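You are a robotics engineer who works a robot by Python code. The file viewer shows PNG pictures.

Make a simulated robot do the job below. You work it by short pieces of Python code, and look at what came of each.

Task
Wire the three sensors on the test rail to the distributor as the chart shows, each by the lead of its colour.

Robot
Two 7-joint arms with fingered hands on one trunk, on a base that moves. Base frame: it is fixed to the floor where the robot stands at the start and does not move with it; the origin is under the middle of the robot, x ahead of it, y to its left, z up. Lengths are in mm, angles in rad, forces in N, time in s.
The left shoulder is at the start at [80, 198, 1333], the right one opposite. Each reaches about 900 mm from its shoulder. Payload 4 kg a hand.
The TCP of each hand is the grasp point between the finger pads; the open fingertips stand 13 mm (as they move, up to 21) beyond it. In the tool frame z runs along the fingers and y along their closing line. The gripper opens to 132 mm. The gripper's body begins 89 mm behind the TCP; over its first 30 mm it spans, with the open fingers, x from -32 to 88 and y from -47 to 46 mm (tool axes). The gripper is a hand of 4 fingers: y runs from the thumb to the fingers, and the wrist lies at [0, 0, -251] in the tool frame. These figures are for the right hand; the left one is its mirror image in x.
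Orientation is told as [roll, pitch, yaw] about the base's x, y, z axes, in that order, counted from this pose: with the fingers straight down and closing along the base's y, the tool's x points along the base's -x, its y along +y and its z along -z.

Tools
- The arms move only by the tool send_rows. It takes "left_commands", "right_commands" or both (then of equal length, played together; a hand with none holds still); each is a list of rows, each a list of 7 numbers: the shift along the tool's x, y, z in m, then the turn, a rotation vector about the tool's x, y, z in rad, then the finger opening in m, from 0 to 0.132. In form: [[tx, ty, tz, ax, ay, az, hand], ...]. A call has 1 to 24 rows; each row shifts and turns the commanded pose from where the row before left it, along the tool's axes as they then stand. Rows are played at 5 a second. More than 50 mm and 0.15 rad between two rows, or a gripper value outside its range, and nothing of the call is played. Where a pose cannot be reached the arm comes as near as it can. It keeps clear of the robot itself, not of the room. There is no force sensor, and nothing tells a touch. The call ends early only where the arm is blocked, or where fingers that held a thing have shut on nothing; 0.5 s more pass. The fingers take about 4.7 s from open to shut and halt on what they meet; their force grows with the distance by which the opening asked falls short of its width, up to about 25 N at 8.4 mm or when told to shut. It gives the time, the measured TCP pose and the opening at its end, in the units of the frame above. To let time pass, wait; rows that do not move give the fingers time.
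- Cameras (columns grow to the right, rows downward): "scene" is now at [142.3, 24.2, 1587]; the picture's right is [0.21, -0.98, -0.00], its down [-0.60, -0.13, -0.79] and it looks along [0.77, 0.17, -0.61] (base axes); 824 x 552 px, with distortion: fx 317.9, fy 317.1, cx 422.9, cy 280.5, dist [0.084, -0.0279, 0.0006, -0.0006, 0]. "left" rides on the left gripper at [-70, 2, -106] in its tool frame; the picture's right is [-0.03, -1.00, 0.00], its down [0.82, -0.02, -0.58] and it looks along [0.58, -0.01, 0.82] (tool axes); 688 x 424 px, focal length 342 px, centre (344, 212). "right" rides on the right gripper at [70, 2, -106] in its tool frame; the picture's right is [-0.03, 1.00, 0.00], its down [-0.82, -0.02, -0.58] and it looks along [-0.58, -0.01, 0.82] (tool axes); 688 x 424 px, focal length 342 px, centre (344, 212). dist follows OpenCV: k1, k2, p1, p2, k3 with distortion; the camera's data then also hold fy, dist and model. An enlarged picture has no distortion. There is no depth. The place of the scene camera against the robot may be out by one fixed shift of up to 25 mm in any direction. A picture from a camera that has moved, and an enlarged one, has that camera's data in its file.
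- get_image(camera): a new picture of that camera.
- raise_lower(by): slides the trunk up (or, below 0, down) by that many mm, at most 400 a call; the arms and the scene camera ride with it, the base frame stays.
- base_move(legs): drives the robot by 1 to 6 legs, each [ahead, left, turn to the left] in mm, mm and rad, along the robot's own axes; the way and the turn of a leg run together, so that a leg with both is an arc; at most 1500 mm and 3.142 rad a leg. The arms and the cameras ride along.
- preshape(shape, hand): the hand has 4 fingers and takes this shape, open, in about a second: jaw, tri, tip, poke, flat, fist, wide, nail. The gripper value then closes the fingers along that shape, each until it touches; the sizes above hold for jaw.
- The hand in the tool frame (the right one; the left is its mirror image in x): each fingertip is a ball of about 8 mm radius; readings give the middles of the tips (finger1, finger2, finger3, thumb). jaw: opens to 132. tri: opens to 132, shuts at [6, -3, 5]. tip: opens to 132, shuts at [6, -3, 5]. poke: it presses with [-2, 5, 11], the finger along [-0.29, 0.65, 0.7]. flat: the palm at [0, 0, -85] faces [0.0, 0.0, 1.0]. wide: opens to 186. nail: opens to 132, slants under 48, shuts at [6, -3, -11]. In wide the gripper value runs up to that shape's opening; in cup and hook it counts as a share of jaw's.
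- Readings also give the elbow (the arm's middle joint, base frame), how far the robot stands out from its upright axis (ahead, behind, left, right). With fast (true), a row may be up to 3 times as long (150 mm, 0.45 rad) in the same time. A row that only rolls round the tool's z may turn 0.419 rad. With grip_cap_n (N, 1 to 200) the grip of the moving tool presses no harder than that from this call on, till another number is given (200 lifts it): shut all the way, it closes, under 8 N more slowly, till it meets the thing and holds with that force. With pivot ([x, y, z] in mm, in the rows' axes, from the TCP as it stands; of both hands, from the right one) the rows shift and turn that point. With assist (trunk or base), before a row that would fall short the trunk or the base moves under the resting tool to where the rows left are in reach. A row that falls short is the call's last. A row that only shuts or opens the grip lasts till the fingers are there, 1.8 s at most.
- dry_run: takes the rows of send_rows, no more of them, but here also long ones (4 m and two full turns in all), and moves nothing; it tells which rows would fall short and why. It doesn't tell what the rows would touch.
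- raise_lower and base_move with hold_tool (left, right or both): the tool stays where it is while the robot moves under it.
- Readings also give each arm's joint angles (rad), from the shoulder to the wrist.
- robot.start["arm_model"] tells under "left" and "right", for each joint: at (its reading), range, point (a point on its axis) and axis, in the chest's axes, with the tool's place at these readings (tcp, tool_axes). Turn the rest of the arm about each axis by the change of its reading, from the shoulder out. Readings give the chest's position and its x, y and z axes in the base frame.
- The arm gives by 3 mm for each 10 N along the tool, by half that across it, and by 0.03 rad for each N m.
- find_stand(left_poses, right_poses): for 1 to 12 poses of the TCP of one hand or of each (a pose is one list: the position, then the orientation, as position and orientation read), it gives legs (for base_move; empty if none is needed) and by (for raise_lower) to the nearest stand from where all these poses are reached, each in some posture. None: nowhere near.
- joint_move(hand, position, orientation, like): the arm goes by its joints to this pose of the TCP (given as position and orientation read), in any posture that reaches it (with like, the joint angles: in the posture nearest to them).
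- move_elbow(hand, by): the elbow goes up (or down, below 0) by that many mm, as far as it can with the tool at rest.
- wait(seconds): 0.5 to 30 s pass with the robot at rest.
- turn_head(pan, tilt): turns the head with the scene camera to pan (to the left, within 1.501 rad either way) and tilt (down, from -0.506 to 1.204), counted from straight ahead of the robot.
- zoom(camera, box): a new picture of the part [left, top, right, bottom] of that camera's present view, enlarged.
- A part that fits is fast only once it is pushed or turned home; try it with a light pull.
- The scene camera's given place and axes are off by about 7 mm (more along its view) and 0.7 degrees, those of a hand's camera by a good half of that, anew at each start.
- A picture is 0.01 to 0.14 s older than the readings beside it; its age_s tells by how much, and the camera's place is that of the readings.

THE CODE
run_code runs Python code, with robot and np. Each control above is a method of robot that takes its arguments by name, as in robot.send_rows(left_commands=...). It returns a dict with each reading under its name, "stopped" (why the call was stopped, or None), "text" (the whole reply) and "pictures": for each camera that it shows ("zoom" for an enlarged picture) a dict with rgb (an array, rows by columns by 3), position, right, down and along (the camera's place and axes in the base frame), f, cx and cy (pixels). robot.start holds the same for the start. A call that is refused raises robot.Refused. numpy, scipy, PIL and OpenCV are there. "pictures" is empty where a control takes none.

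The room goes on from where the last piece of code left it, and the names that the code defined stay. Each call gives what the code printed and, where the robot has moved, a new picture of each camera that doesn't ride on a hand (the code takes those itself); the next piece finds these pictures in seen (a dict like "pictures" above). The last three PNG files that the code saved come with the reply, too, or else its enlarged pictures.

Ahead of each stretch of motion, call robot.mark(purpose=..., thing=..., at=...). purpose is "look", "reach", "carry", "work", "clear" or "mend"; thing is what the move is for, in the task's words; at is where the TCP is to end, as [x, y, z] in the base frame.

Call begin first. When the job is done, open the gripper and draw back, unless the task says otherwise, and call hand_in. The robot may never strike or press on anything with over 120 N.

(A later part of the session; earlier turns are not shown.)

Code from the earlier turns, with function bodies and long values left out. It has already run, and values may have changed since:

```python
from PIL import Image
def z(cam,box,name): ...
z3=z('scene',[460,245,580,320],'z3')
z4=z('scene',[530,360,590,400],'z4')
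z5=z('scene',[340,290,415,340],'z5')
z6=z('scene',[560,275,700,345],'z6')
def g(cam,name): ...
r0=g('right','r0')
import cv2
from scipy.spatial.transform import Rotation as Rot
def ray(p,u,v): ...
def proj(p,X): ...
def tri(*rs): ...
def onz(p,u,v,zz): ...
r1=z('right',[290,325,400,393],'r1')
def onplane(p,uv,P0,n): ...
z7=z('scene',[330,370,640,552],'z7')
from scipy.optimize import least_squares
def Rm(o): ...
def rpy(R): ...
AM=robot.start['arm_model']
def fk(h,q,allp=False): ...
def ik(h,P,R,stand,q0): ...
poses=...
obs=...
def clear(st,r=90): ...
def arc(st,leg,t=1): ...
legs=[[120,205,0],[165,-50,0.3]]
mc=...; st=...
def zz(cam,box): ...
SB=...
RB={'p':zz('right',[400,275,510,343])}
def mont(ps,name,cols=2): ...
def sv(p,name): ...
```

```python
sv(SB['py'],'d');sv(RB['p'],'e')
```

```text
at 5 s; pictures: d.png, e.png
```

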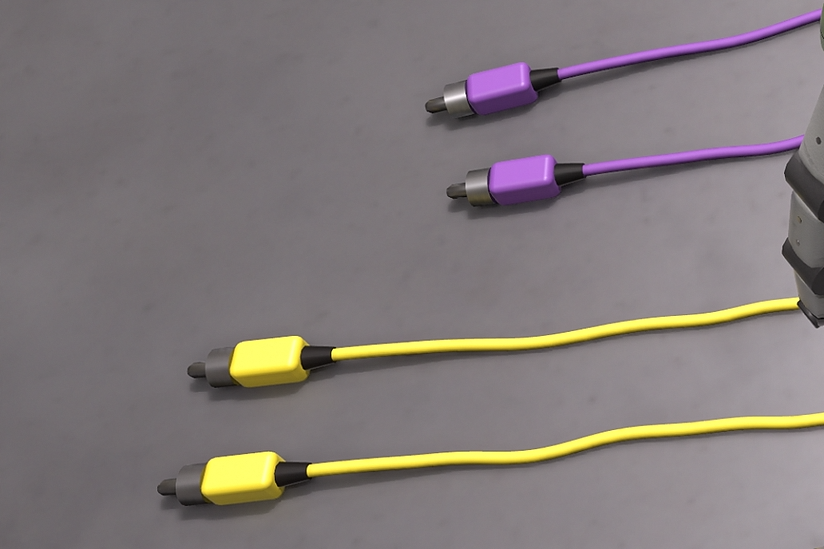

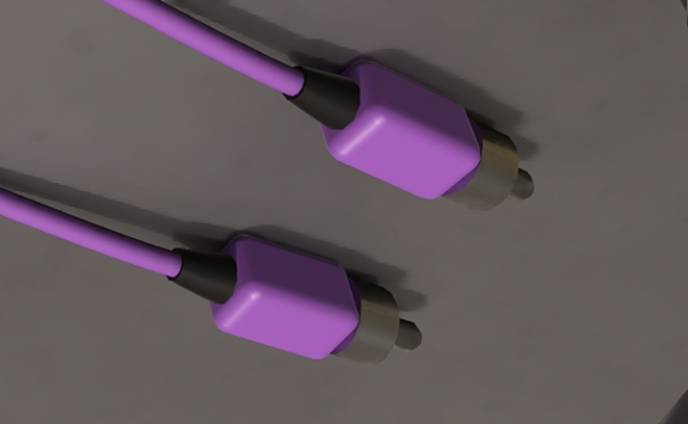

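```python
OBS=[] # (cam, pic, name, uv, sigma px)
def lite(p): return {k:v for k,v in p.items() if k!='rgb'}
def add(cam,p,sig=1.5,**kw):
    for k,uv in kw.items(): OBS.append((cam,lite(p),k,np.array(uv,float),sig))
add('scene',z4,2,Gn_t=(424,436),Gn_b=(157,305),Gf_t=(605,328),Gf_b=(333,221))
add('right',r1,2,Gn_t=(306,134),Gn_b=(552,192),Gf_t=(128,233),Gf_b=(374,271))
add('scene',z5,2,Pf_t=(555,134),Pf_b=(702,171),Pn_t=(518,223),Pn_b=(660,272),Yf_t=(181,250),Yf_b=(310,307),Yn_t=(83,337))
add('scene',z3,1,PE=(138,263),GS=(344,307),PS=(560,353))
add('scene',z6,1,I1=(124,225),I2=(223.5,247),I3=(326,269),I4=(431,291),I5=(539,314.5),I6=(650,338.5))
add('scene',SB['s'],1,GS=(256.5,378),PS=(535.5,317.5))
add('scene',SB['d'],1,I1=(160,344),I2=(260,322.5),I3=(359,301),I4=(455.5,280),I5=(550.5,260),I6=(644,239.5))
add('scene',SB['g'],2,Gf_t=(568,179),Gf_b=(306,212),Gn_t=(500,383),Gn_b=(224,394))
add('scene',SB['py'],1.5,Pf_t=(427,107),Pf_b=(558,75),Pn_t=(448,191),Pn_b=(584,170),Yf_t=(189,371),Yf_b=(334,354),Yn_t=(159,487),Yn_b=(309,471))
add('right',RB['p'],3,Pn_t=(527,187),Pn_b=(294,83),Pf_t=(416,338),Pf_b=(175,264))
def corr(p,e):
    q=dict(p);Rc=np.c_[p['right'],p['down'],p['along']]
    U,_,Vt=np.linalg.svd(Rc);Rc=U@Vt
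    q['position']=p['position']+Rc@e[:3]
    Rn=Rc@Rot.from_rotvec(e[3:]).as_matrix()
    q['right'],q['down'],q['along']=Rn.T
    return q
CE={'scene':np.zeros(6),'right':np.zeros(6)};PT={}
def ba(verbose=True):
    names=sorted({o[2] for o in OBS})
    views=sorted({(o[0],)+tuple(np.round(o[1]['position'],1)) for o in OBS})
    vi=[views.index((o[0],)+tuple(np.round(o[1]['position'],1))) for o in OBS]
    X0=[]
    for nme in names:
        o=[o for o in OBS if o[2]==nme][0]
        X0.append(PT.get(nme,onz(o[1],*o[3],887 if '_' in nme else 941)))
    x0=np.r_[CE['scene'],CE['right'],np.ravel(X0),np.zeros(6*len(views))]
    N=len(names);ni=np.array([names.index(o[2]) for o in OBS]);ci=np.array([0 if o[0]=='scene' else 1 for o in OBS])
    Rc=np.array([np.c_[o[1]['right'],o[1]['down'],o[1]['along']] for o in OBS]);Pc=np.array([o[1]['position'] for o in OBS])
    F=np.array([o[1]['f'] for o in OBS]);C=np.array([[o[1]['cx'],o[1]['cy']] for o in OBS]);UV=np.array([o[3] for o in OBS]);SG=np.array([o[4] for o in OBS])
    pl=[i for i,k in enumerate(names) if '_' in k];so=[i for i,k in enumerate(names) if k in('PE','GS','PS') or k[0]=='I']
    def f(x):
        E=x[:12].reshape(2,6);X=x[12:12+3*N].reshape(N,3);V=x[12+3*N:].reshape(-1,6)
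        e=E[ci]+V[vi]
        c=np.einsum('nij,ni->nj',Rc,X[ni]-Pc)-e[:,:3]
        c=Rot.from_rotvec(e[:,3:]).inv().apply(c)
        res=((C+F[:,None]*c[:,:2]/c[:,2:]-UV)/SG[:,None]).ravel()
        return np.r_[res,E[0,:3]/14,E[0,3:]/0.01,E[1,:3]/3,E[1,3:]/0.006,(V[:,:3]/0.4).ravel(),(V[:,3:]/0.0015).ravel(),(X[pl,2]-X[pl,2].mean())/0.5,(X[so,2]-X[so,2].mean())/0.3]
    s=least_squares(f,x0,x_scale='jac')
    CE['scene']=s.x[:6];CE['right']=s.x[6:12]
    sd=np.sqrt(np.diag(np.linalg.inv(s.jac.T@s.jac)))
    for i,k in enumerate(names):
        PT[k]=s.x[12+3*i:15+3*i]
        if verbose: print(k,PT[k],sd[12+3*i:15+3*i])
    print('cost',s.cost,len(OBS)*2,{k:np.r_[v[:3],v[3:]*1000] for k,v in CE.items()},sd[6:12])
    rs=np.abs(s.fun[:2*len(OBS)]).reshape(-1,2).max(1)
    for i in np.where(rs>2.5)[0]: print('outlier',i,OBS[i][0],OBS[i][2],rs[i])
    return s
s=ba()
for k in ('Gn','Gf','Pn','Pf','Yf'):
    d=PT[k+'_t']-PT[k+'_b'];print(k,np.linalg.norm(d),np.degrees(np.arctan2(d[1],d[0])))
d=PT['GS']-PT['I6'];print(np.degrees(np.arctan2(d[1],d[0])),np.linalg.norm(PT['I1']-PT['I6'])/5)
```

```text
GS [1038.92   -68.742  920.129] [4.221 3.214 3.962]
Gf_b [ 758.082 -191.85   853.282] [3.261 2.618 3.851]
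Gf_t [ 742.692 -240.434  853.536] [3.339 2.639 3.871]
Gn_b [ 730.7   -156.624  853.394] [3.035 2.548 3.804]
Gn_t [ 710.656 -203.658  853.364] [3.086 2.533 3.827]
I1 [1006.653 -280.684  920.144] [4.516 3.407 3.962]
I2 [ 999.475 -325.975  920.116] [4.595 3.51  3.962]
I3 [ 992.464 -371.531  920.119] [4.68  3.637 3.962]
I4 [ 985.672 -416.883  920.118] [4.772 3.788 3.962]
I5 [ 978.429 -462.099  920.093] [4.866 3.959 3.963]
I6 [ 971.497 -507.492  920.072] [4.966 4.155 3.964]
PE [1054.628   30.136  920.117] [4.287 3.317 3.965]
PS [1023.834 -167.242  920.148] [4.333 3.244 3.961]
Pf_b [949.799 274.613 853.356] [3.47  3.328 3.894]
Pf_t [957.373 324.706 853.422] [3.492 3.533 3.856]
Pn_b [902.117 274.743 853.372] [3.177 3.231 3.879]
Pn_t [915.18  323.827 853.325] [3.241 3.439 3.83 ]
Yf_b [865.611 373.436 853.43 ] [3.08  3.417 3.869]
Yf_t [881.787 421.531 853.368] [3.16  3.597 3.869]
Yn_b [823.698 387.735 853.378] [2.936 3.371 3.867]
Yn_t [840.524 435.865 853.311] [3.006 3.536 3.869]
cost 6.203676864134929 96 {'scene': array([-5.453, -4.559, 16.137, 14.983, -0.557,  6.564]), 'right': array([-0.156, -0.988, -0.776,  0.603, -2.798,  2.257])} [2.401 2.357 2.72  0.005 0.005 0.005]
Gn 51.126400879856085 -113.08149442229221
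Gf 50.963929529854916 -107.57594659003655
Pn 50.79180530832926 75.0972232924665
Pf 50.663056154731024 81.40217182938663
Yf 50.74233164503771 71.40986181476198
81.26359541231822 45.90336075215731
at 5 s; pictures: none, as the robot has not moved
```

```python
c7=corr(z7,CE['scene']);cr0=corr(r0,CE['right']);s1=seen['scene'];cs1=corr(s1,CE['scene'])
for h in (0,60,100,150,200,250,300):
    print(h,onz(cr0,350,27,h),onz(cr0,379,30,h),onz(cr0,323,265,h),onz(cr0,345,267,h),'|',onz(c7,422,540,h),onz(c7,487,540,h),onz(c7,484,185,h),onz(c7,528,198,h))
print('plate',onz(c7,292,405,0),onz(c7,417,457,0),onz(cr0,375,95,0),onz(cr0,437,100,0),onz(cs1,410,442,0),onz(cs1,302,479,0),onz(cs1,351,462,0))
sv(zz('scene',[280,360,560,548]),'a')
YAW=np.radians(-8.74);nn=np.array([np.cos(YAW),np.sin(YAW),0]);uu=np.array([-nn[1],nn[0],0])
def tcp_for(Pg,yaw,th,off=(-18,0,5)):
    R=Rm([0,-th,yaw]);return np.array(Pg)-R@np.array(off),R
G={}
for k in ('Gn','Gf','Pn','Pf','Yf','Yn'):
    d=PT[k+'_t']-PT[k+'_b'];G[k]=(PT[k+'_b']+d*0.42,np.arctan2(d[1],d[0]))
for k in ('PE','GS','PS','I2','I4','I5'): G[k]=(PT[k]-nn*12,YAW)
for thd in (10,18):
  for stand in [(294,179,0.302,1332),(294,179,0.302,1270),(294,179,0.302,1220)]:
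    print(thd,stand)
    for k in ('Gn','Pf','Yn','PE','I4','I5'):
        P,R=tcp_for(*G[k],np.radians(thd))
        q,e=ik('right',P,R,stand,np.array(AM['right']['at']))
        print('  ',k,q,round(e,1))
```

```text
0 [ 477.975 -176.257    0.   ] [487.764 -94.077   0.   ] [1398.715 -310.663    0.   ] [1413.221 -214.589    0.   ] | [ 567.143 -120.207    0.   ] [ 586.633 -211.051    0.   ] [1135.963 -206.287    0.   ] [1126.546 -287.992    0.   ]
60 [ 470.834 -176.843   60.   ] [480.085 -99.177  60.   ] [1341.004 -303.867   60.   ] [1354.714 -213.07    60.   ] | [ 551.549 -114.397   60.   ] [ 570.3   -201.792   60.   ] [1098.779 -197.209   60.   ] [1089.719 -275.813   60.   ]
100 [ 466.073 -177.234  100.   ] [ 474.966 -102.576  100.   ] [1302.531 -299.337  100.   ] [1315.71  -212.057  100.   ] | [ 541.154 -110.524  100.   ] [ 559.411 -195.62   100.   ] [1073.989 -191.157  100.   ] [1065.167 -267.694  100.   ]
150 [ 460.121 -177.722  150.   ] [ 468.566 -106.826  150.   ] [1254.439 -293.673  150.   ] [1266.954 -210.791  150.   ] | [ 528.159 -105.682  150.   ] [ 545.799 -187.905  150.   ] [1043.002 -183.593  150.   ] [1034.478 -257.545  150.   ]
200 [ 454.17 -178.21  200.  ] [ 462.167 -111.075  200.   ] [1206.347 -288.01   200.   ] [1218.198 -209.525  200.   ] | [ 515.164 -100.84   200.   ] [ 532.188 -180.189  200.   ] [1012.015 -176.028  200.   ] [1003.789 -247.396  200.   ]
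250 [ 448.218 -178.699  250.   ] [ 455.767 -115.325  250.   ] [1158.256 -282.347  250.   ] [1169.443 -208.259  250.   ] | [502.169 -95.998 250.   ] [ 518.577 -172.474  250.   ] [ 981.028 -168.464  250.   ] [ 973.1   -237.247  250.   ]
300 [ 442.267 -179.187  300.   ] [ 449.368 -119.574  300.   ] [1110.164 -276.684  300.   ] [1120.687 -206.993  300.   ] | [489.175 -91.156 300.   ] [ 504.966 -164.759  300.   ] [ 950.041 -160.899  300.   ] [ 942.41  -227.098  300.   ]
plate [694.378  90.965   0.   ] [ 666.092 -107.122    0.   ] [ 669.596 -100.956    0.   ] [690.509  95.885   0.   ] [688.814  83.056   0.   ] [764.046 527.364   0.   ] [731.288 333.844   0.   ]
10 (294, 179, 0.302, 1332)
   Gn [ 0.697 -0.379  0.837  1.43   2.038  2.413  2.173] 0.0
   Pf [-0.102  0.585  0.458  0.526  2.736  1.783 -0.008] 0.0
   Yn [-0.418  0.256  0.714  0.71   2.641  1.853  0.472] 0.0
   PE [0.252 0.508 0.602 0.663 2.468 1.956 1.13 ] 0.0
   I4 [ 1.015  1.318 -0.211  0.329  2.798  1.505  0.553] 11.3
   I5 [ 1.073  1.322 -0.211  0.329  2.821  1.467  0.509] 30.7
10 (294, 179, 0.302, 1270)
   Gn [ 0.697 -0.357  0.91   1.514  1.646  2.862  1.758] 0.0
   Pf [-0.102  0.537  0.614  0.575  2.627  2.002 -0.093] 0.0
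   Yn [-0.418  0.24   0.833  0.758  2.529  2.069  0.373] 0.0
   PE [0.252 0.529 0.686 0.697 2.349 2.167 1.008] 0.0
   I4 [ 1.015  1.409 -0.205  0.33   2.735  1.657  0.501] 1.3
   I5 [ 1.073  1.415 -0.211  0.329  2.763  1.61   0.462] 20.9
10 (294, 179, 0.302, 1220)
   Gn [ 0.697 -0.548  1.369  1.245  1.646  2.862  1.758] 0.0
   Pf [-0.102  0.541  0.705  0.589  2.536  2.167 -0.17 ] 0.0
   Yn [-0.418  0.257  0.912  0.772  2.426  2.243  0.279] 0.0
   PE [0.252 0.577 0.732 0.704 2.24  2.335 0.896] 0.0
   I4 [1.015 1.301 0.02  0.369 2.637 1.87  0.419] 0.0
   I5 [ 1.073  1.491 -0.211  0.329  2.714  1.722  0.422] 16.3
18 (294, 179, 0.302, 1332)
   Gn [ 0.599 -0.374  0.826  1.403  1.909  2.391  2.248] 0.0
   Pf [-0.048  0.522  0.37   0.737  2.862  1.784 -0.059] 0.0
   Yn [-0.383  0.11   0.788  0.799  2.781  1.716  0.496] 0.0
   PE [0.239 0.32  0.722 0.772 2.502 1.823 1.207] 0.0
   I4 [1.045 1.005 0.083 0.476 2.862 1.555 0.499] 0.0
   I5 [ 1.093  1.191 -0.211  0.568  2.862  1.517  0.469] 17.8
18 (294, 179, 0.302, 1270)
   Gn [ 0.598 -0.32   0.829  1.544  1.488  2.862  1.783] 0.0
   Pf [-0.048  0.434  0.673  0.633  2.79   1.933 -0.101] 0.0
   Yn [-0.383  0.094  0.9    0.856  2.681  1.925  0.422] 0.0
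   PE [0.239 0.345 0.804 0.808 2.399 2.026 1.095] 0.0
   I4 [1.045 0.928 0.317 0.471 2.775 1.75  0.443] 0.0
   I5 [ 1.104  1.334 -0.208  0.455  2.862  1.586  0.43 ] 2.2
18 (294, 179, 0.302, 1220)
   Gn [ 0.598 -0.523  1.31   1.266  1.488  2.862  1.783] 0.0
   Pf [-0.048  0.438  0.76   0.654  2.706  2.092 -0.156] 0.0
   Yn [-0.383  0.111  0.975  0.88   2.592  2.093  0.351] 0.0
   PE [0.239 0.394 0.851 0.818 2.304 2.189 0.994] 0.0
   I4 [1.045 0.944 0.389 0.49  2.706 1.895 0.394] 0.0
   I5 [1.105 1.257 0.048 0.379 2.802 1.724 0.391] 0.0
at 5 s; pictures: a.png
```

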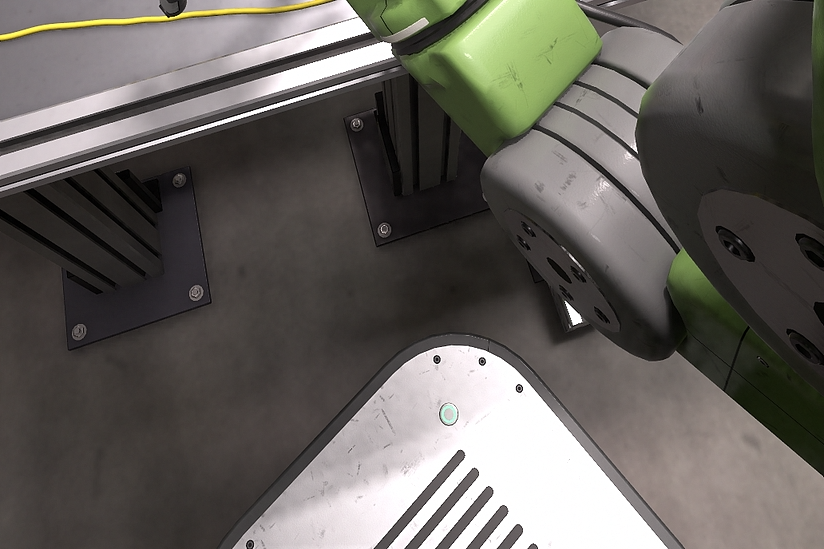

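```python
obs=[np.array([472,-101])+t*np.array([.99,-.15]) for t in np.arange(0,300,10)]+[np.array([666,-105])+t*np.array([.13,.99]) for t in np.arange(0,205,10)]+[np.array([730,330])+t*np.array([.15,.99]) for t in np.arange(0,205,10)]
for stand in [(335,150,0.302,1270),(330,165,0.302,1270),(345,175,0.2,1270),(345,175,0.2,1290)]:
    print(stand,round(clear(np.array(stand),1)),round(clear(np.array(stand),80)))
    for k in ('Gn','Gf','Pf','Yn','PE','I4','I5'):
        P,R=tcp_for(*G[k],np.radians(16))
        q,e=ik('right',P,R,stand,np.array(AM['right']['at']))
        print('  ',k,q,round(e,1))
```

```text
(335, 150, 0.302, 1270) -1 5
   Gn [ 0.574 -0.556  0.963  1.637  1.529  2.862  1.829] 0.0
   Gf [ 0.653 -0.392  0.861  1.597  1.624  2.761  1.749] 0.0
   Pf [-0.142  0.305  0.782  0.7    2.715  1.993 -0.032] 0.0
   Yn [-0.494  0.079  0.913  0.871  2.616  1.966  0.508] 0.0
   PE [0.178 0.201 0.907 0.906 2.306 2.171 1.065] 0.0
   I4 [1.048 0.606 0.633 0.613 2.645 1.978 0.352] 0.0
   I5 [1.112 0.788 0.465 0.526 2.704 1.89  0.324] 0.0
(330, 165, 0.302, 1270) 4 21
   Gn [ 0.616 -0.497  0.918  1.635  1.527  2.862  1.784] 0.0
   Gf [ 0.689 -0.37   0.88   1.544  1.683  2.7    1.773] 0.0
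   Pf [-0.112  0.295  0.791  0.703  2.712  2.006 -0.067] 0.0
   Yn [-0.464  0.044  0.936  0.89   2.615  1.982  0.472] 0.0
   PE [0.21  0.216 0.899 0.893 2.322 2.159 1.044] 0.0
   I4 [1.061 0.697 0.55  0.569 2.672 1.931 0.359] 0.0
   I5 [1.123 0.908 0.345 0.476 2.738 1.825 0.337] 0.0
(345, 175, 0.2, 1270) 7 21
   Gn [ 0.503 -0.497  0.927  1.623  1.528  2.862  1.795] 0.0
   Gf [ 0.577 -0.364  0.876  1.542  1.675  2.709  1.775] 0.0
   Pf [-0.216  0.314  0.776  0.694  2.717  1.997 -0.061] 0.0
   Yn [-0.567  0.062  0.925  0.879  2.618  1.976  0.476] 0.0
   PE [0.103 0.229 0.889 0.885 2.324 2.153 1.052] 0.0
   I4 [0.952 0.697 0.55  0.569 2.671 1.93  0.366] 0.0
   I5 [1.015 0.906 0.347 0.477 2.737 1.825 0.343] 0.0
(345, 175, 0.2, 1290) 7 21
   Gn [ 0.503 -0.445  0.797  1.671  1.627  2.761  1.899] 0.0
   Gf [ 0.577 -0.387  0.877  1.499  1.814  2.553  1.927] 0.0
   Pf [-0.216  0.318  0.738  0.681  2.751  1.931 -0.038] 0.0
   Yn [-0.567  0.061  0.892  0.864  2.653  1.907  0.505] 0.0
   PE [0.103 0.215 0.867 0.877 2.365 2.083 1.096] 0.0
   I4 [0.952 0.692 0.52  0.561 2.702 1.869 0.389] 0.0
   I5 [1.015 0.911 0.307 0.465 2.767 1.762 0.364] 0.0
at 5 s; pictures: none, as the robot has not moved
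```

```python
S={}
def upd(r):
    S.update({k:v for k,v in r.items() if k not in('pictures',)})
    if r.get('stopped'): print('STOPPED:',r['stopped'])
    return r
def show():
    print('t',S['time'],'P',S['right_position'],'O',S['right_orientation'],'w',S['right_width'],'\n q',S['right_joint angles'],'chest',S['chest position'],'\n tips',S['right_fingertips'])
robot.mark(purpose='reach',thing='green lead',at=[779,112,935])
upd(robot.base_move(legs=[[28,-20,0]]));print(S['robot x, y, heading'])
upd(robot.raise_lower(by=-50));show();print(S['left_position'])
from scipy.spatial.transform import Slerp
from scipy.interpolate import PchipInterpolator
CMD={'P':np.array(S['right_position']),'R':Rm(S['right_orientation']),'w':132.}
def mkrows(way,step=40,astep=0.13,n=None):
    """way: list of (P,R,w); smooth path from the commanded pose"""
    Ps=[CMD['P']]+[np.array(w[0],float) for w in way];Rs=[CMD['R']]+[w[1] for w in way];Ws=[CMD['w']]+[w[2] for w in way]
    L=[0]
    for i in range(len(way)):
        L.append(L[-1]+max(np.linalg.norm(Ps[i+1]-Ps[i])/step,Rot.from_matrix(Rs[i].T@Rs[i+1]).magnitude()/astep,1e-3))
    fp=PchipInterpolator(L,np.array(Ps));sl=Slerp(L,Rot.from_matrix(Rs))
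    N=n or max(1,int(np.ceil(L[-1])))
    while True:
        rows=[];P,R=Ps[0],Rs[0]
        for t in np.linspace(0,L[-1],N+1)[1:]:
            Pn=fp(t);Rn=sl(min(t,L[-1])).as_matrix()
            rows.append([float(v) for v in np.r_[R.T@(Pn-P)/1000,Rot.from_matrix(R.T@Rn).as_rotvec(),np.interp(t,L,Ws)/1000]]);P,R=Pn,Rn
        a=np.array(rows)
        if np.linalg.norm(a[:,:3],axis=1).max()<0.0495 and np.linalg.norm(a[:,3:6],axis=1).max()<0.149: return rows
        N+=1
def go(way,quiet=False,cap=None,**kw):
    rows=mkrows(way,**kw);ex={} if cap is None else {'grip_cap_n':cap}
    for i in range(0,len(rows),24):
        r=upd(robot.send_rows(right_commands=rows[i:i+24],**ex))
        if r['stopped']:
            print(r['text']);CMD.update(P=np.array(S['right_position']),R=Rm(S['right_orientation']),w=way[-1][2]);raise RuntimeError('stopped')
    CMD.update(P=np.array(way[-1][0],float),R=way[-1][1],w=way[-1][2])
    if not quiet: show()
    print(' err',np.array(S['right_position'])-CMD['P'],Rot.from_matrix(Rm(S['right_orientation'])@CMD['R'].T).as_rotvec())
    return r
def dry(way,**kw):
    rows=mkrows(way,**kw);print(len(rows),robot.dry_run(right_commands=rows[:24])['text'])
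TH=np.radians(17)
Pg,Rg=tcp_for(*G['Gf'],TH)
way=[((CMD['P']+Pg)/2*[1,1,0]+[10,0,950],Slerp([0,1],Rot.from_matrix([CMD['R'],Rg]))(0.5).as_matrix(),70),(Pg+[0,0,65],Rg,28)]
dry(way);print(Pg)
```

```text
[320.6, 168.9, 0.304]
t 7.8 P [778.7, 111.1, 937.1] O [-0.001, 0.004, 0.302] w 132.1 
 q [-0.026, -0.661, 1.571, 1.148, 1.854, 2.852, 0.309] chest [323.1, 167.6, 1284.2] 
 tips [[17.7, 73.8, 6.1], [-18.5, 73.4, 4.4], [-17.6, -74.2, 5.1], [18.1, -74.1, 4.4]]
[655.9, 482.9, 938.0]
17 right hand would fall short: row 5, 6, 7, 8, 9, 10, 11, 12, 13, 14, 15 (row 5: the arm would meet the robot's body; short by 18.0 mm and 0.122 rad; another posture of the arm reaches the last pose; with assist the robot looks for a place from which the rows are in reach)
right fingertips at the last pose, as now bent (base frame): [[831.0, -201.0, 907.0], [821.0, -234.0, 918.0], [680.0, -190.0, 918.0], [690.0, -157.0, 907.0]]
[ 757.258 -194.452  852.908]
at 8 s; pictures: scene
```

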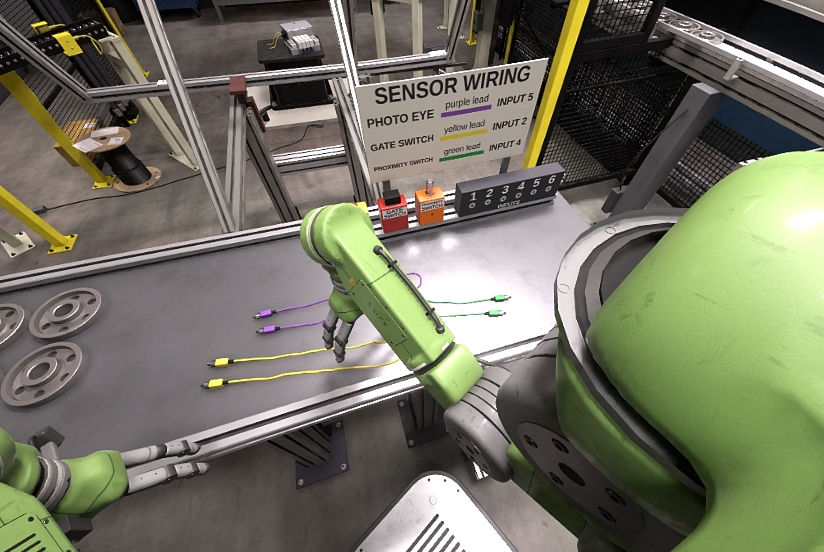

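```python
for mid,hv in [([850,-50,930],[0,0,50]),([830,-60,920],[0,0,45]),([860,-70,925],[0,0,40])]:
    way=[(np.array(mid),Rm([0,-TH*0.5,np.radians(-35)]),70),(Pg+hv,Rg,28)]
    dry(way)
```

```text
17 every row is in reach
right fingertips at the last pose, as now bent (base frame): [[831.0, -201.0, 892.0], [821.0, -234.0, 903.0], [680.0, -190.0, 902.0], [690.0, -157.0, 892.0]]
17 every row is in reach
right fingertips at the last pose, as now bent (base frame): [[831.0, -202.0, 887.0], [821.0, -234.0, 898.0], [680.0, -190.0, 898.0], [690.0, -157.0, 887.0]]
17 every row is in reach
right fingertips at the last pose, as now bent (base frame): [[831.0, -202.0, 882.0], [821.0, -235.0, 893.0], [680.0, -190.0, 893.0], [690.0, -157.0, 882.0]]
at 8 s; pictures: scene
```

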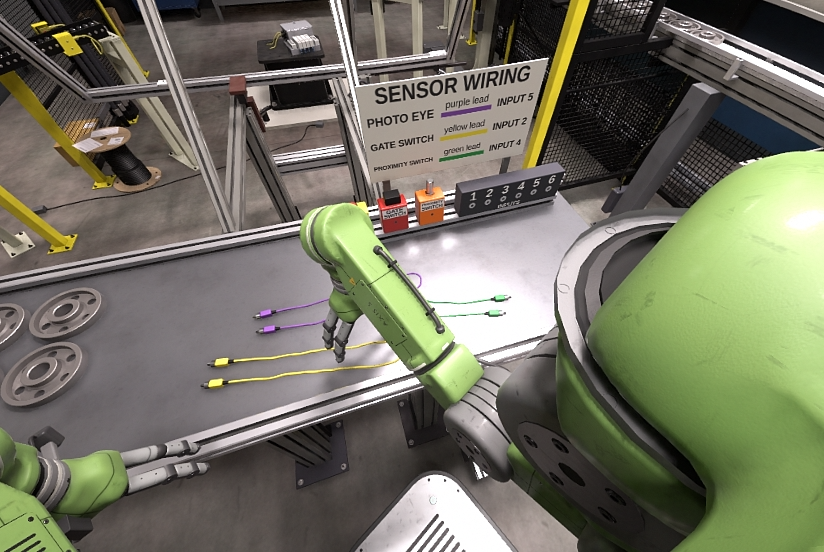

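```python
def zat(cam,X,half=55,base=None):
    base=base or robot.get_image(camera=cam)['pictures'][cam]
    H,W=base['rgb'].shape[:2]
    u,v=proj(corr(base,CE[cam]),X);hh=half*H/W
    u=np.clip(u,half,W-half);v=np.clip(v,hh,H-hh)
    return zz(cam,[u-half,v-hh,u+half,v+hh])
robot.mark(purpose='reach',thing='green lead, first plug',at=list(Pg))
go([(np.array([850,-50,930]),Rm([0,-TH*0.8,np.radians(-30)]),75)])
m1=g('right','a');m1z=zat('right',PT['PS'],base=m1);m1z2=zat('right',PT['GS'],base=m1)
go([(Pg+[0,0,48],Rg,28)])
h1=g('right','b');h1z=zat('right',(PT['Gf_t']+PT['Gf_b'])/2,90,base=h1);sv(h1z,'c')
```

```text
t 10.3 P [848.2, -50.0, 929.7] O [0.0, -0.241, -0.522] w 74.1 
 q [0.368, -0.499, 1.281, 1.37, 2.042, 2.505, 0.988] chest [323.6, 167.2, 1278.4] 
 tips [[17.6, 45.1, 5.3], [-17.8, 45.0, 5.3], [-18.7, -44.9, 4.8], [17.9, -45.7, 4.7]]
 err [-1.8  0.  -0.3] [-0.002 -0.003  0.002]
t 13.0 P [755.3, -195.2, 900.4] O [0.001, -0.295, -1.878] w 25.3 
 q [0.679, -0.508, 1.215, 1.333, 1.705, 2.656, 1.819] chest [325.1, 166.7, 1286.4] 
 tips [[18.1, 15.8, 3.6], [-18.4, 15.7, 3.9], [-18.8, -15.9, 4.4], [18.3, -19.9, 3.5]]
 err [-1.958 -0.748 -0.508] [ 0.001 -0.001 -0.   ]
at 13 s; pictures: scene, a.png, b.png, c.png
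```

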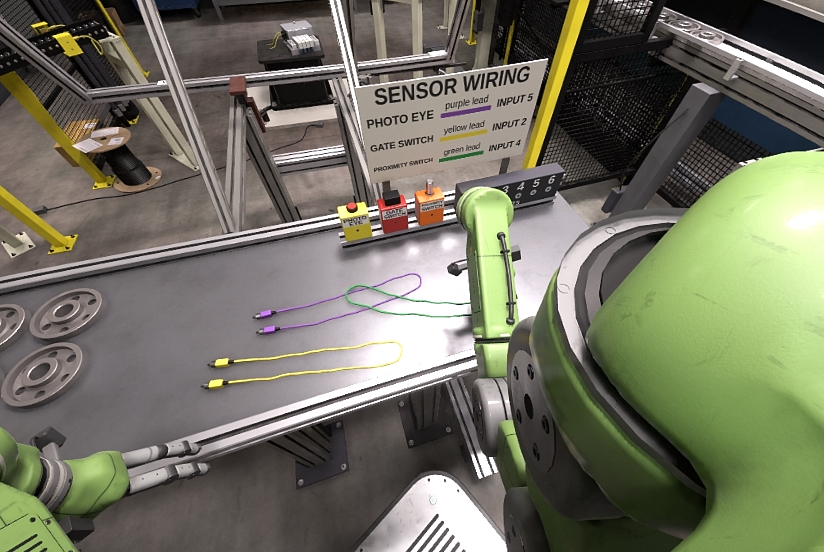

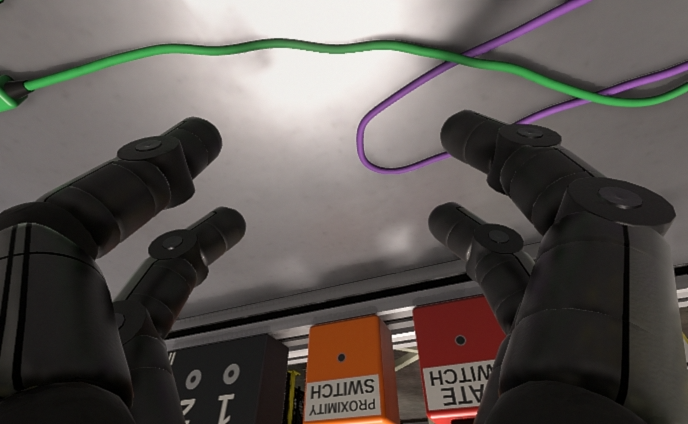

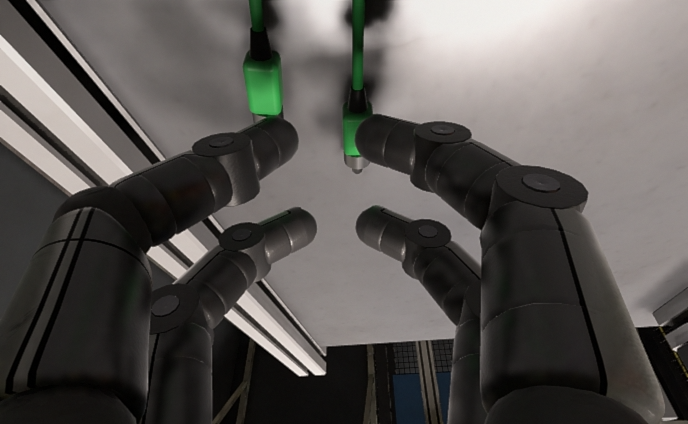

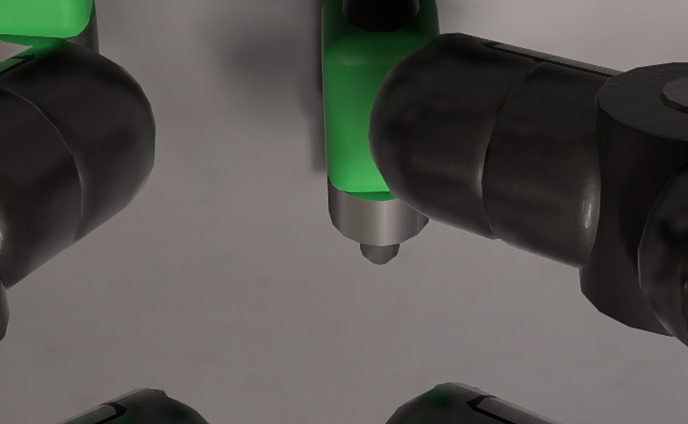

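```python
r=robot.get_image(camera='right');print(r['text'])
h1=r['pictures']['right'];sv(h1,'a')
h1z=zz('right',[200,10,480,183]);sv(h1z,'b')
mont([m1z,m1z2],'c')
```

```text
taken
at 13 s; pictures: a.png, b.png, c.png
```

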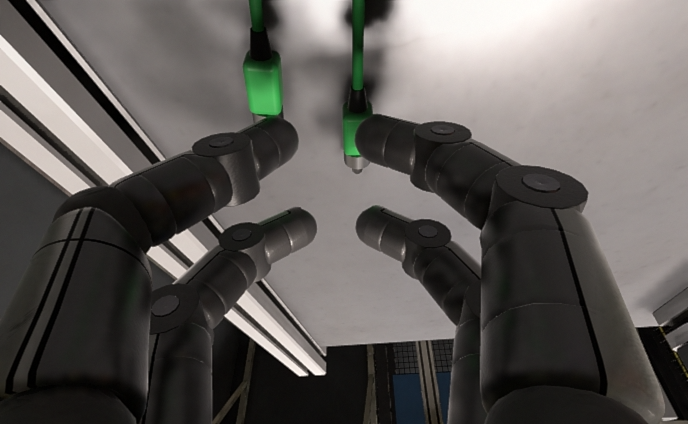

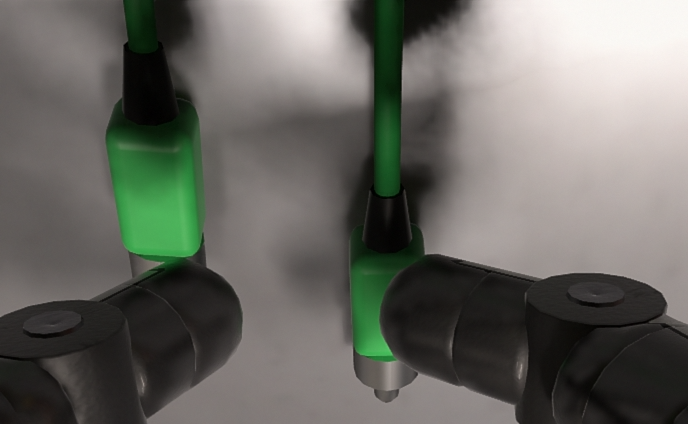

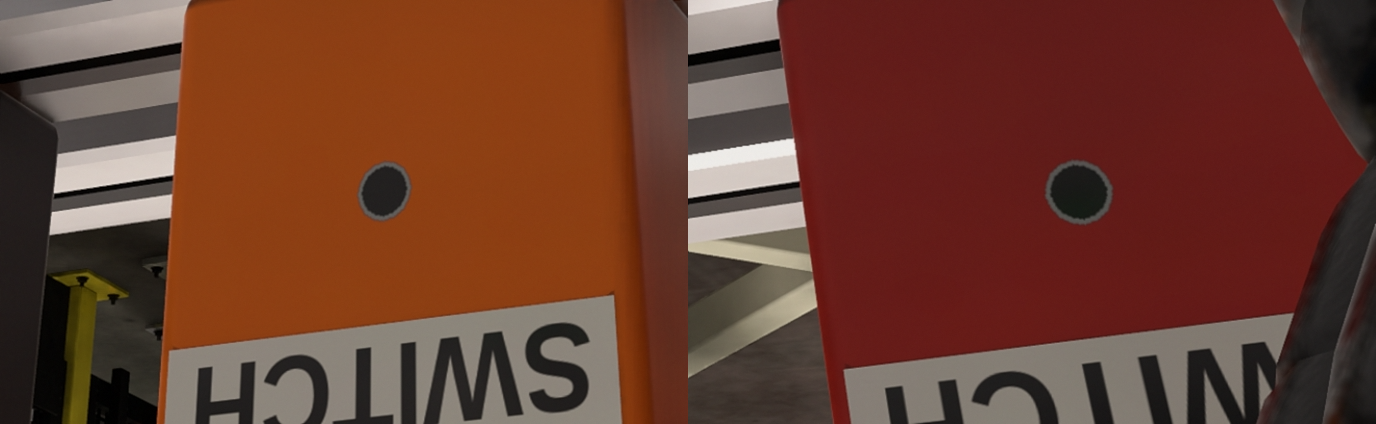

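```python
add('right',m1z,1,PS=(384.5,191));add('right',m1z2,1,GS=(1079-688,191.5))
add('right',m1,0.7,I1=(231.5,374),I2=(193.5,379.5))
add('right',h1z,2,Gf_t=(386.5,397),Gf_b=(388,189),Gn_b=(143,46))
s=ba()
upd(robot.wait(seconds=0.5));show()
h1=g('right','a')
```

```text
GS [1047.514  -63.257  915.311] [1.591 1.311 2.456]
Gf_b [ 766.33  -188.638  846.657] [0.748 0.949 2.535]
Gf_t [ 750.975 -237.524  847.036] [0.76  0.944 2.515]
Gn_b [ 738.355 -153.22   846.894] [0.743 0.901 2.512]
Gn_t [ 718.464 -200.631  846.886] [0.776 0.885 2.541]
I1 [1016.43  -276.598  915.271] [1.374 1.614 2.475]
I2 [1009.568 -322.197  915.219] [1.356 1.709 2.475]
I3 [1002.705 -368.061  915.251] [1.447 1.82  2.475]
I4 [ 996.165 -413.727  915.247] [1.475 1.945 2.474]
I5 [ 989.168 -459.266  915.219] [1.512 2.082 2.473]
I6 [ 982.487 -504.989  915.194] [1.562 2.233 2.471]
PE [1062.644   36.215  915.251] [2.008 1.351 2.477]
PS [1032.793 -162.531  915.297] [1.429 1.397 2.464]
Pf_b [956.639 281.243 846.799] [1.751 1.426 2.586]
Pf_t [963.928 331.687 846.885] [1.887 1.581 2.563]
Pn_b [908.459 281.079 846.843] [1.595 1.392 2.592]
Pn_t [921.29  330.518 846.827] [1.753 1.553 2.565]
Yf_b [870.905 379.952 846.91 ] [1.794 1.677 2.582]
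Yf_t [886.906 428.373 846.847] [1.936 1.82  2.581]
Yn_b [828.527 393.922 846.852] [1.758 1.76  2.578]
Yn_t [845.172 442.416 846.789] [1.869 1.867 2.583]
cost 13.351065689788703 110 {'scene': array([-8.431,  0.075, 20.212, 20.436, -4.085,  2.02 ]), 'right': array([ 2.065,  1.88 ,  5.848,  2.629, -1.179, -1.881])} [1.042 1.975 1.718 0.003 0.003 0.003]
t 13.5 P [755.5, -195.0, 900.4] O [0.0, -0.296, -1.876] w 26.8 
 q [0.677, -0.508, 1.215, 1.333, 1.705, 2.656, 1.817] chest [325.2, 166.8, 1286.4] 
 tips [[17.9, 21.9, 4.8], [-17.7, 22.2, 4.3], [-17.9, -21.9, 4.6], [18.9, -21.9, 5.5]]
at 13 s; pictures: scene, a.png
```

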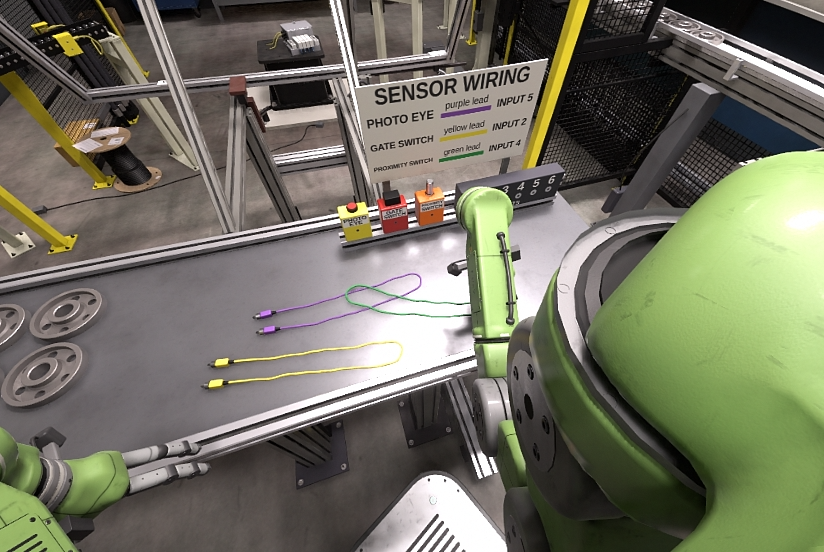

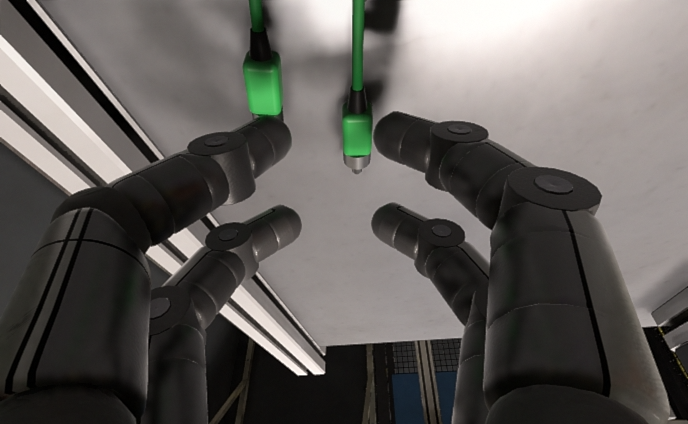

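```python
def tool(): return np.array(S['right_position']),Rm(S['right_orientation'])
def drawtips(p,tips,P,R,e=None):
    im=p['rgb'].copy();q=corr(p,CE['right'] if e is None else e)
    for t in tips:
        X=P+R@np.array(t,float);d=X-q['position'];D=np.linalg.norm(d);d/=D
        a=np.cross(d,[0,0,1.]);a/=np.linalg.norm(a);b=np.cross(d,a)
        for w in np.linspace(0,6.283,40):
            u=proj(q,X+8*(np.cos(w)*a+np.sin(w)*b));cv2.circle(im,(int(round(u[0])),int(round(u[1]))),1,(255,0,0),-1)
    return im
f1=zz('right',[215,95,465,265]);T1=tool()
tips22=[[18,22,5],[-18,22,5],[-18,-22,5],[18,-22,5]]
sv(cv2.resize(drawtips(f1,tips22,*T1),None,fx=2,fy=2),'a')
Tm=(np.array([848.2,-50,929.7]),Rm([0,-0.241,-0.522]))
T0=(np.array(robot.start['right_position']),Rm(robot.start['right_orientation']))
sv(cv2.resize(drawtips(m1,[[18,45,5],[-18,45,5],[-18,-45,5],[18,-45.5,5]],*Tm),None,fx=2,fy=2),'b')
sv(cv2.resize(drawtips(r0,[[18,74,5],[-18,74,5],[-18,-74,5],[18,-74,5]],*T0),None,fx=2,fy=2),'c')
for p,T in ((f1,T1),(m1,Tm),(r0,T0)):
    print(T[1].T@(p['position']-T[0]),T[1].T@p['right'],T[1].T@p['along'])
```

```text
[  71.27     1.989 -106.313] [-0.026  1.    -0.   ] [-0.579 -0.015  0.815]
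[  70.337    1.729 -107.082] [-0.026  1.    -0.   ] [-0.577 -0.015  0.817]
[  68.399    1.282 -106.798] [-0.025  1.     0.003] [-0.576 -0.017  0.817]
at 13 s; pictures: a.png, b.png, c.png
```

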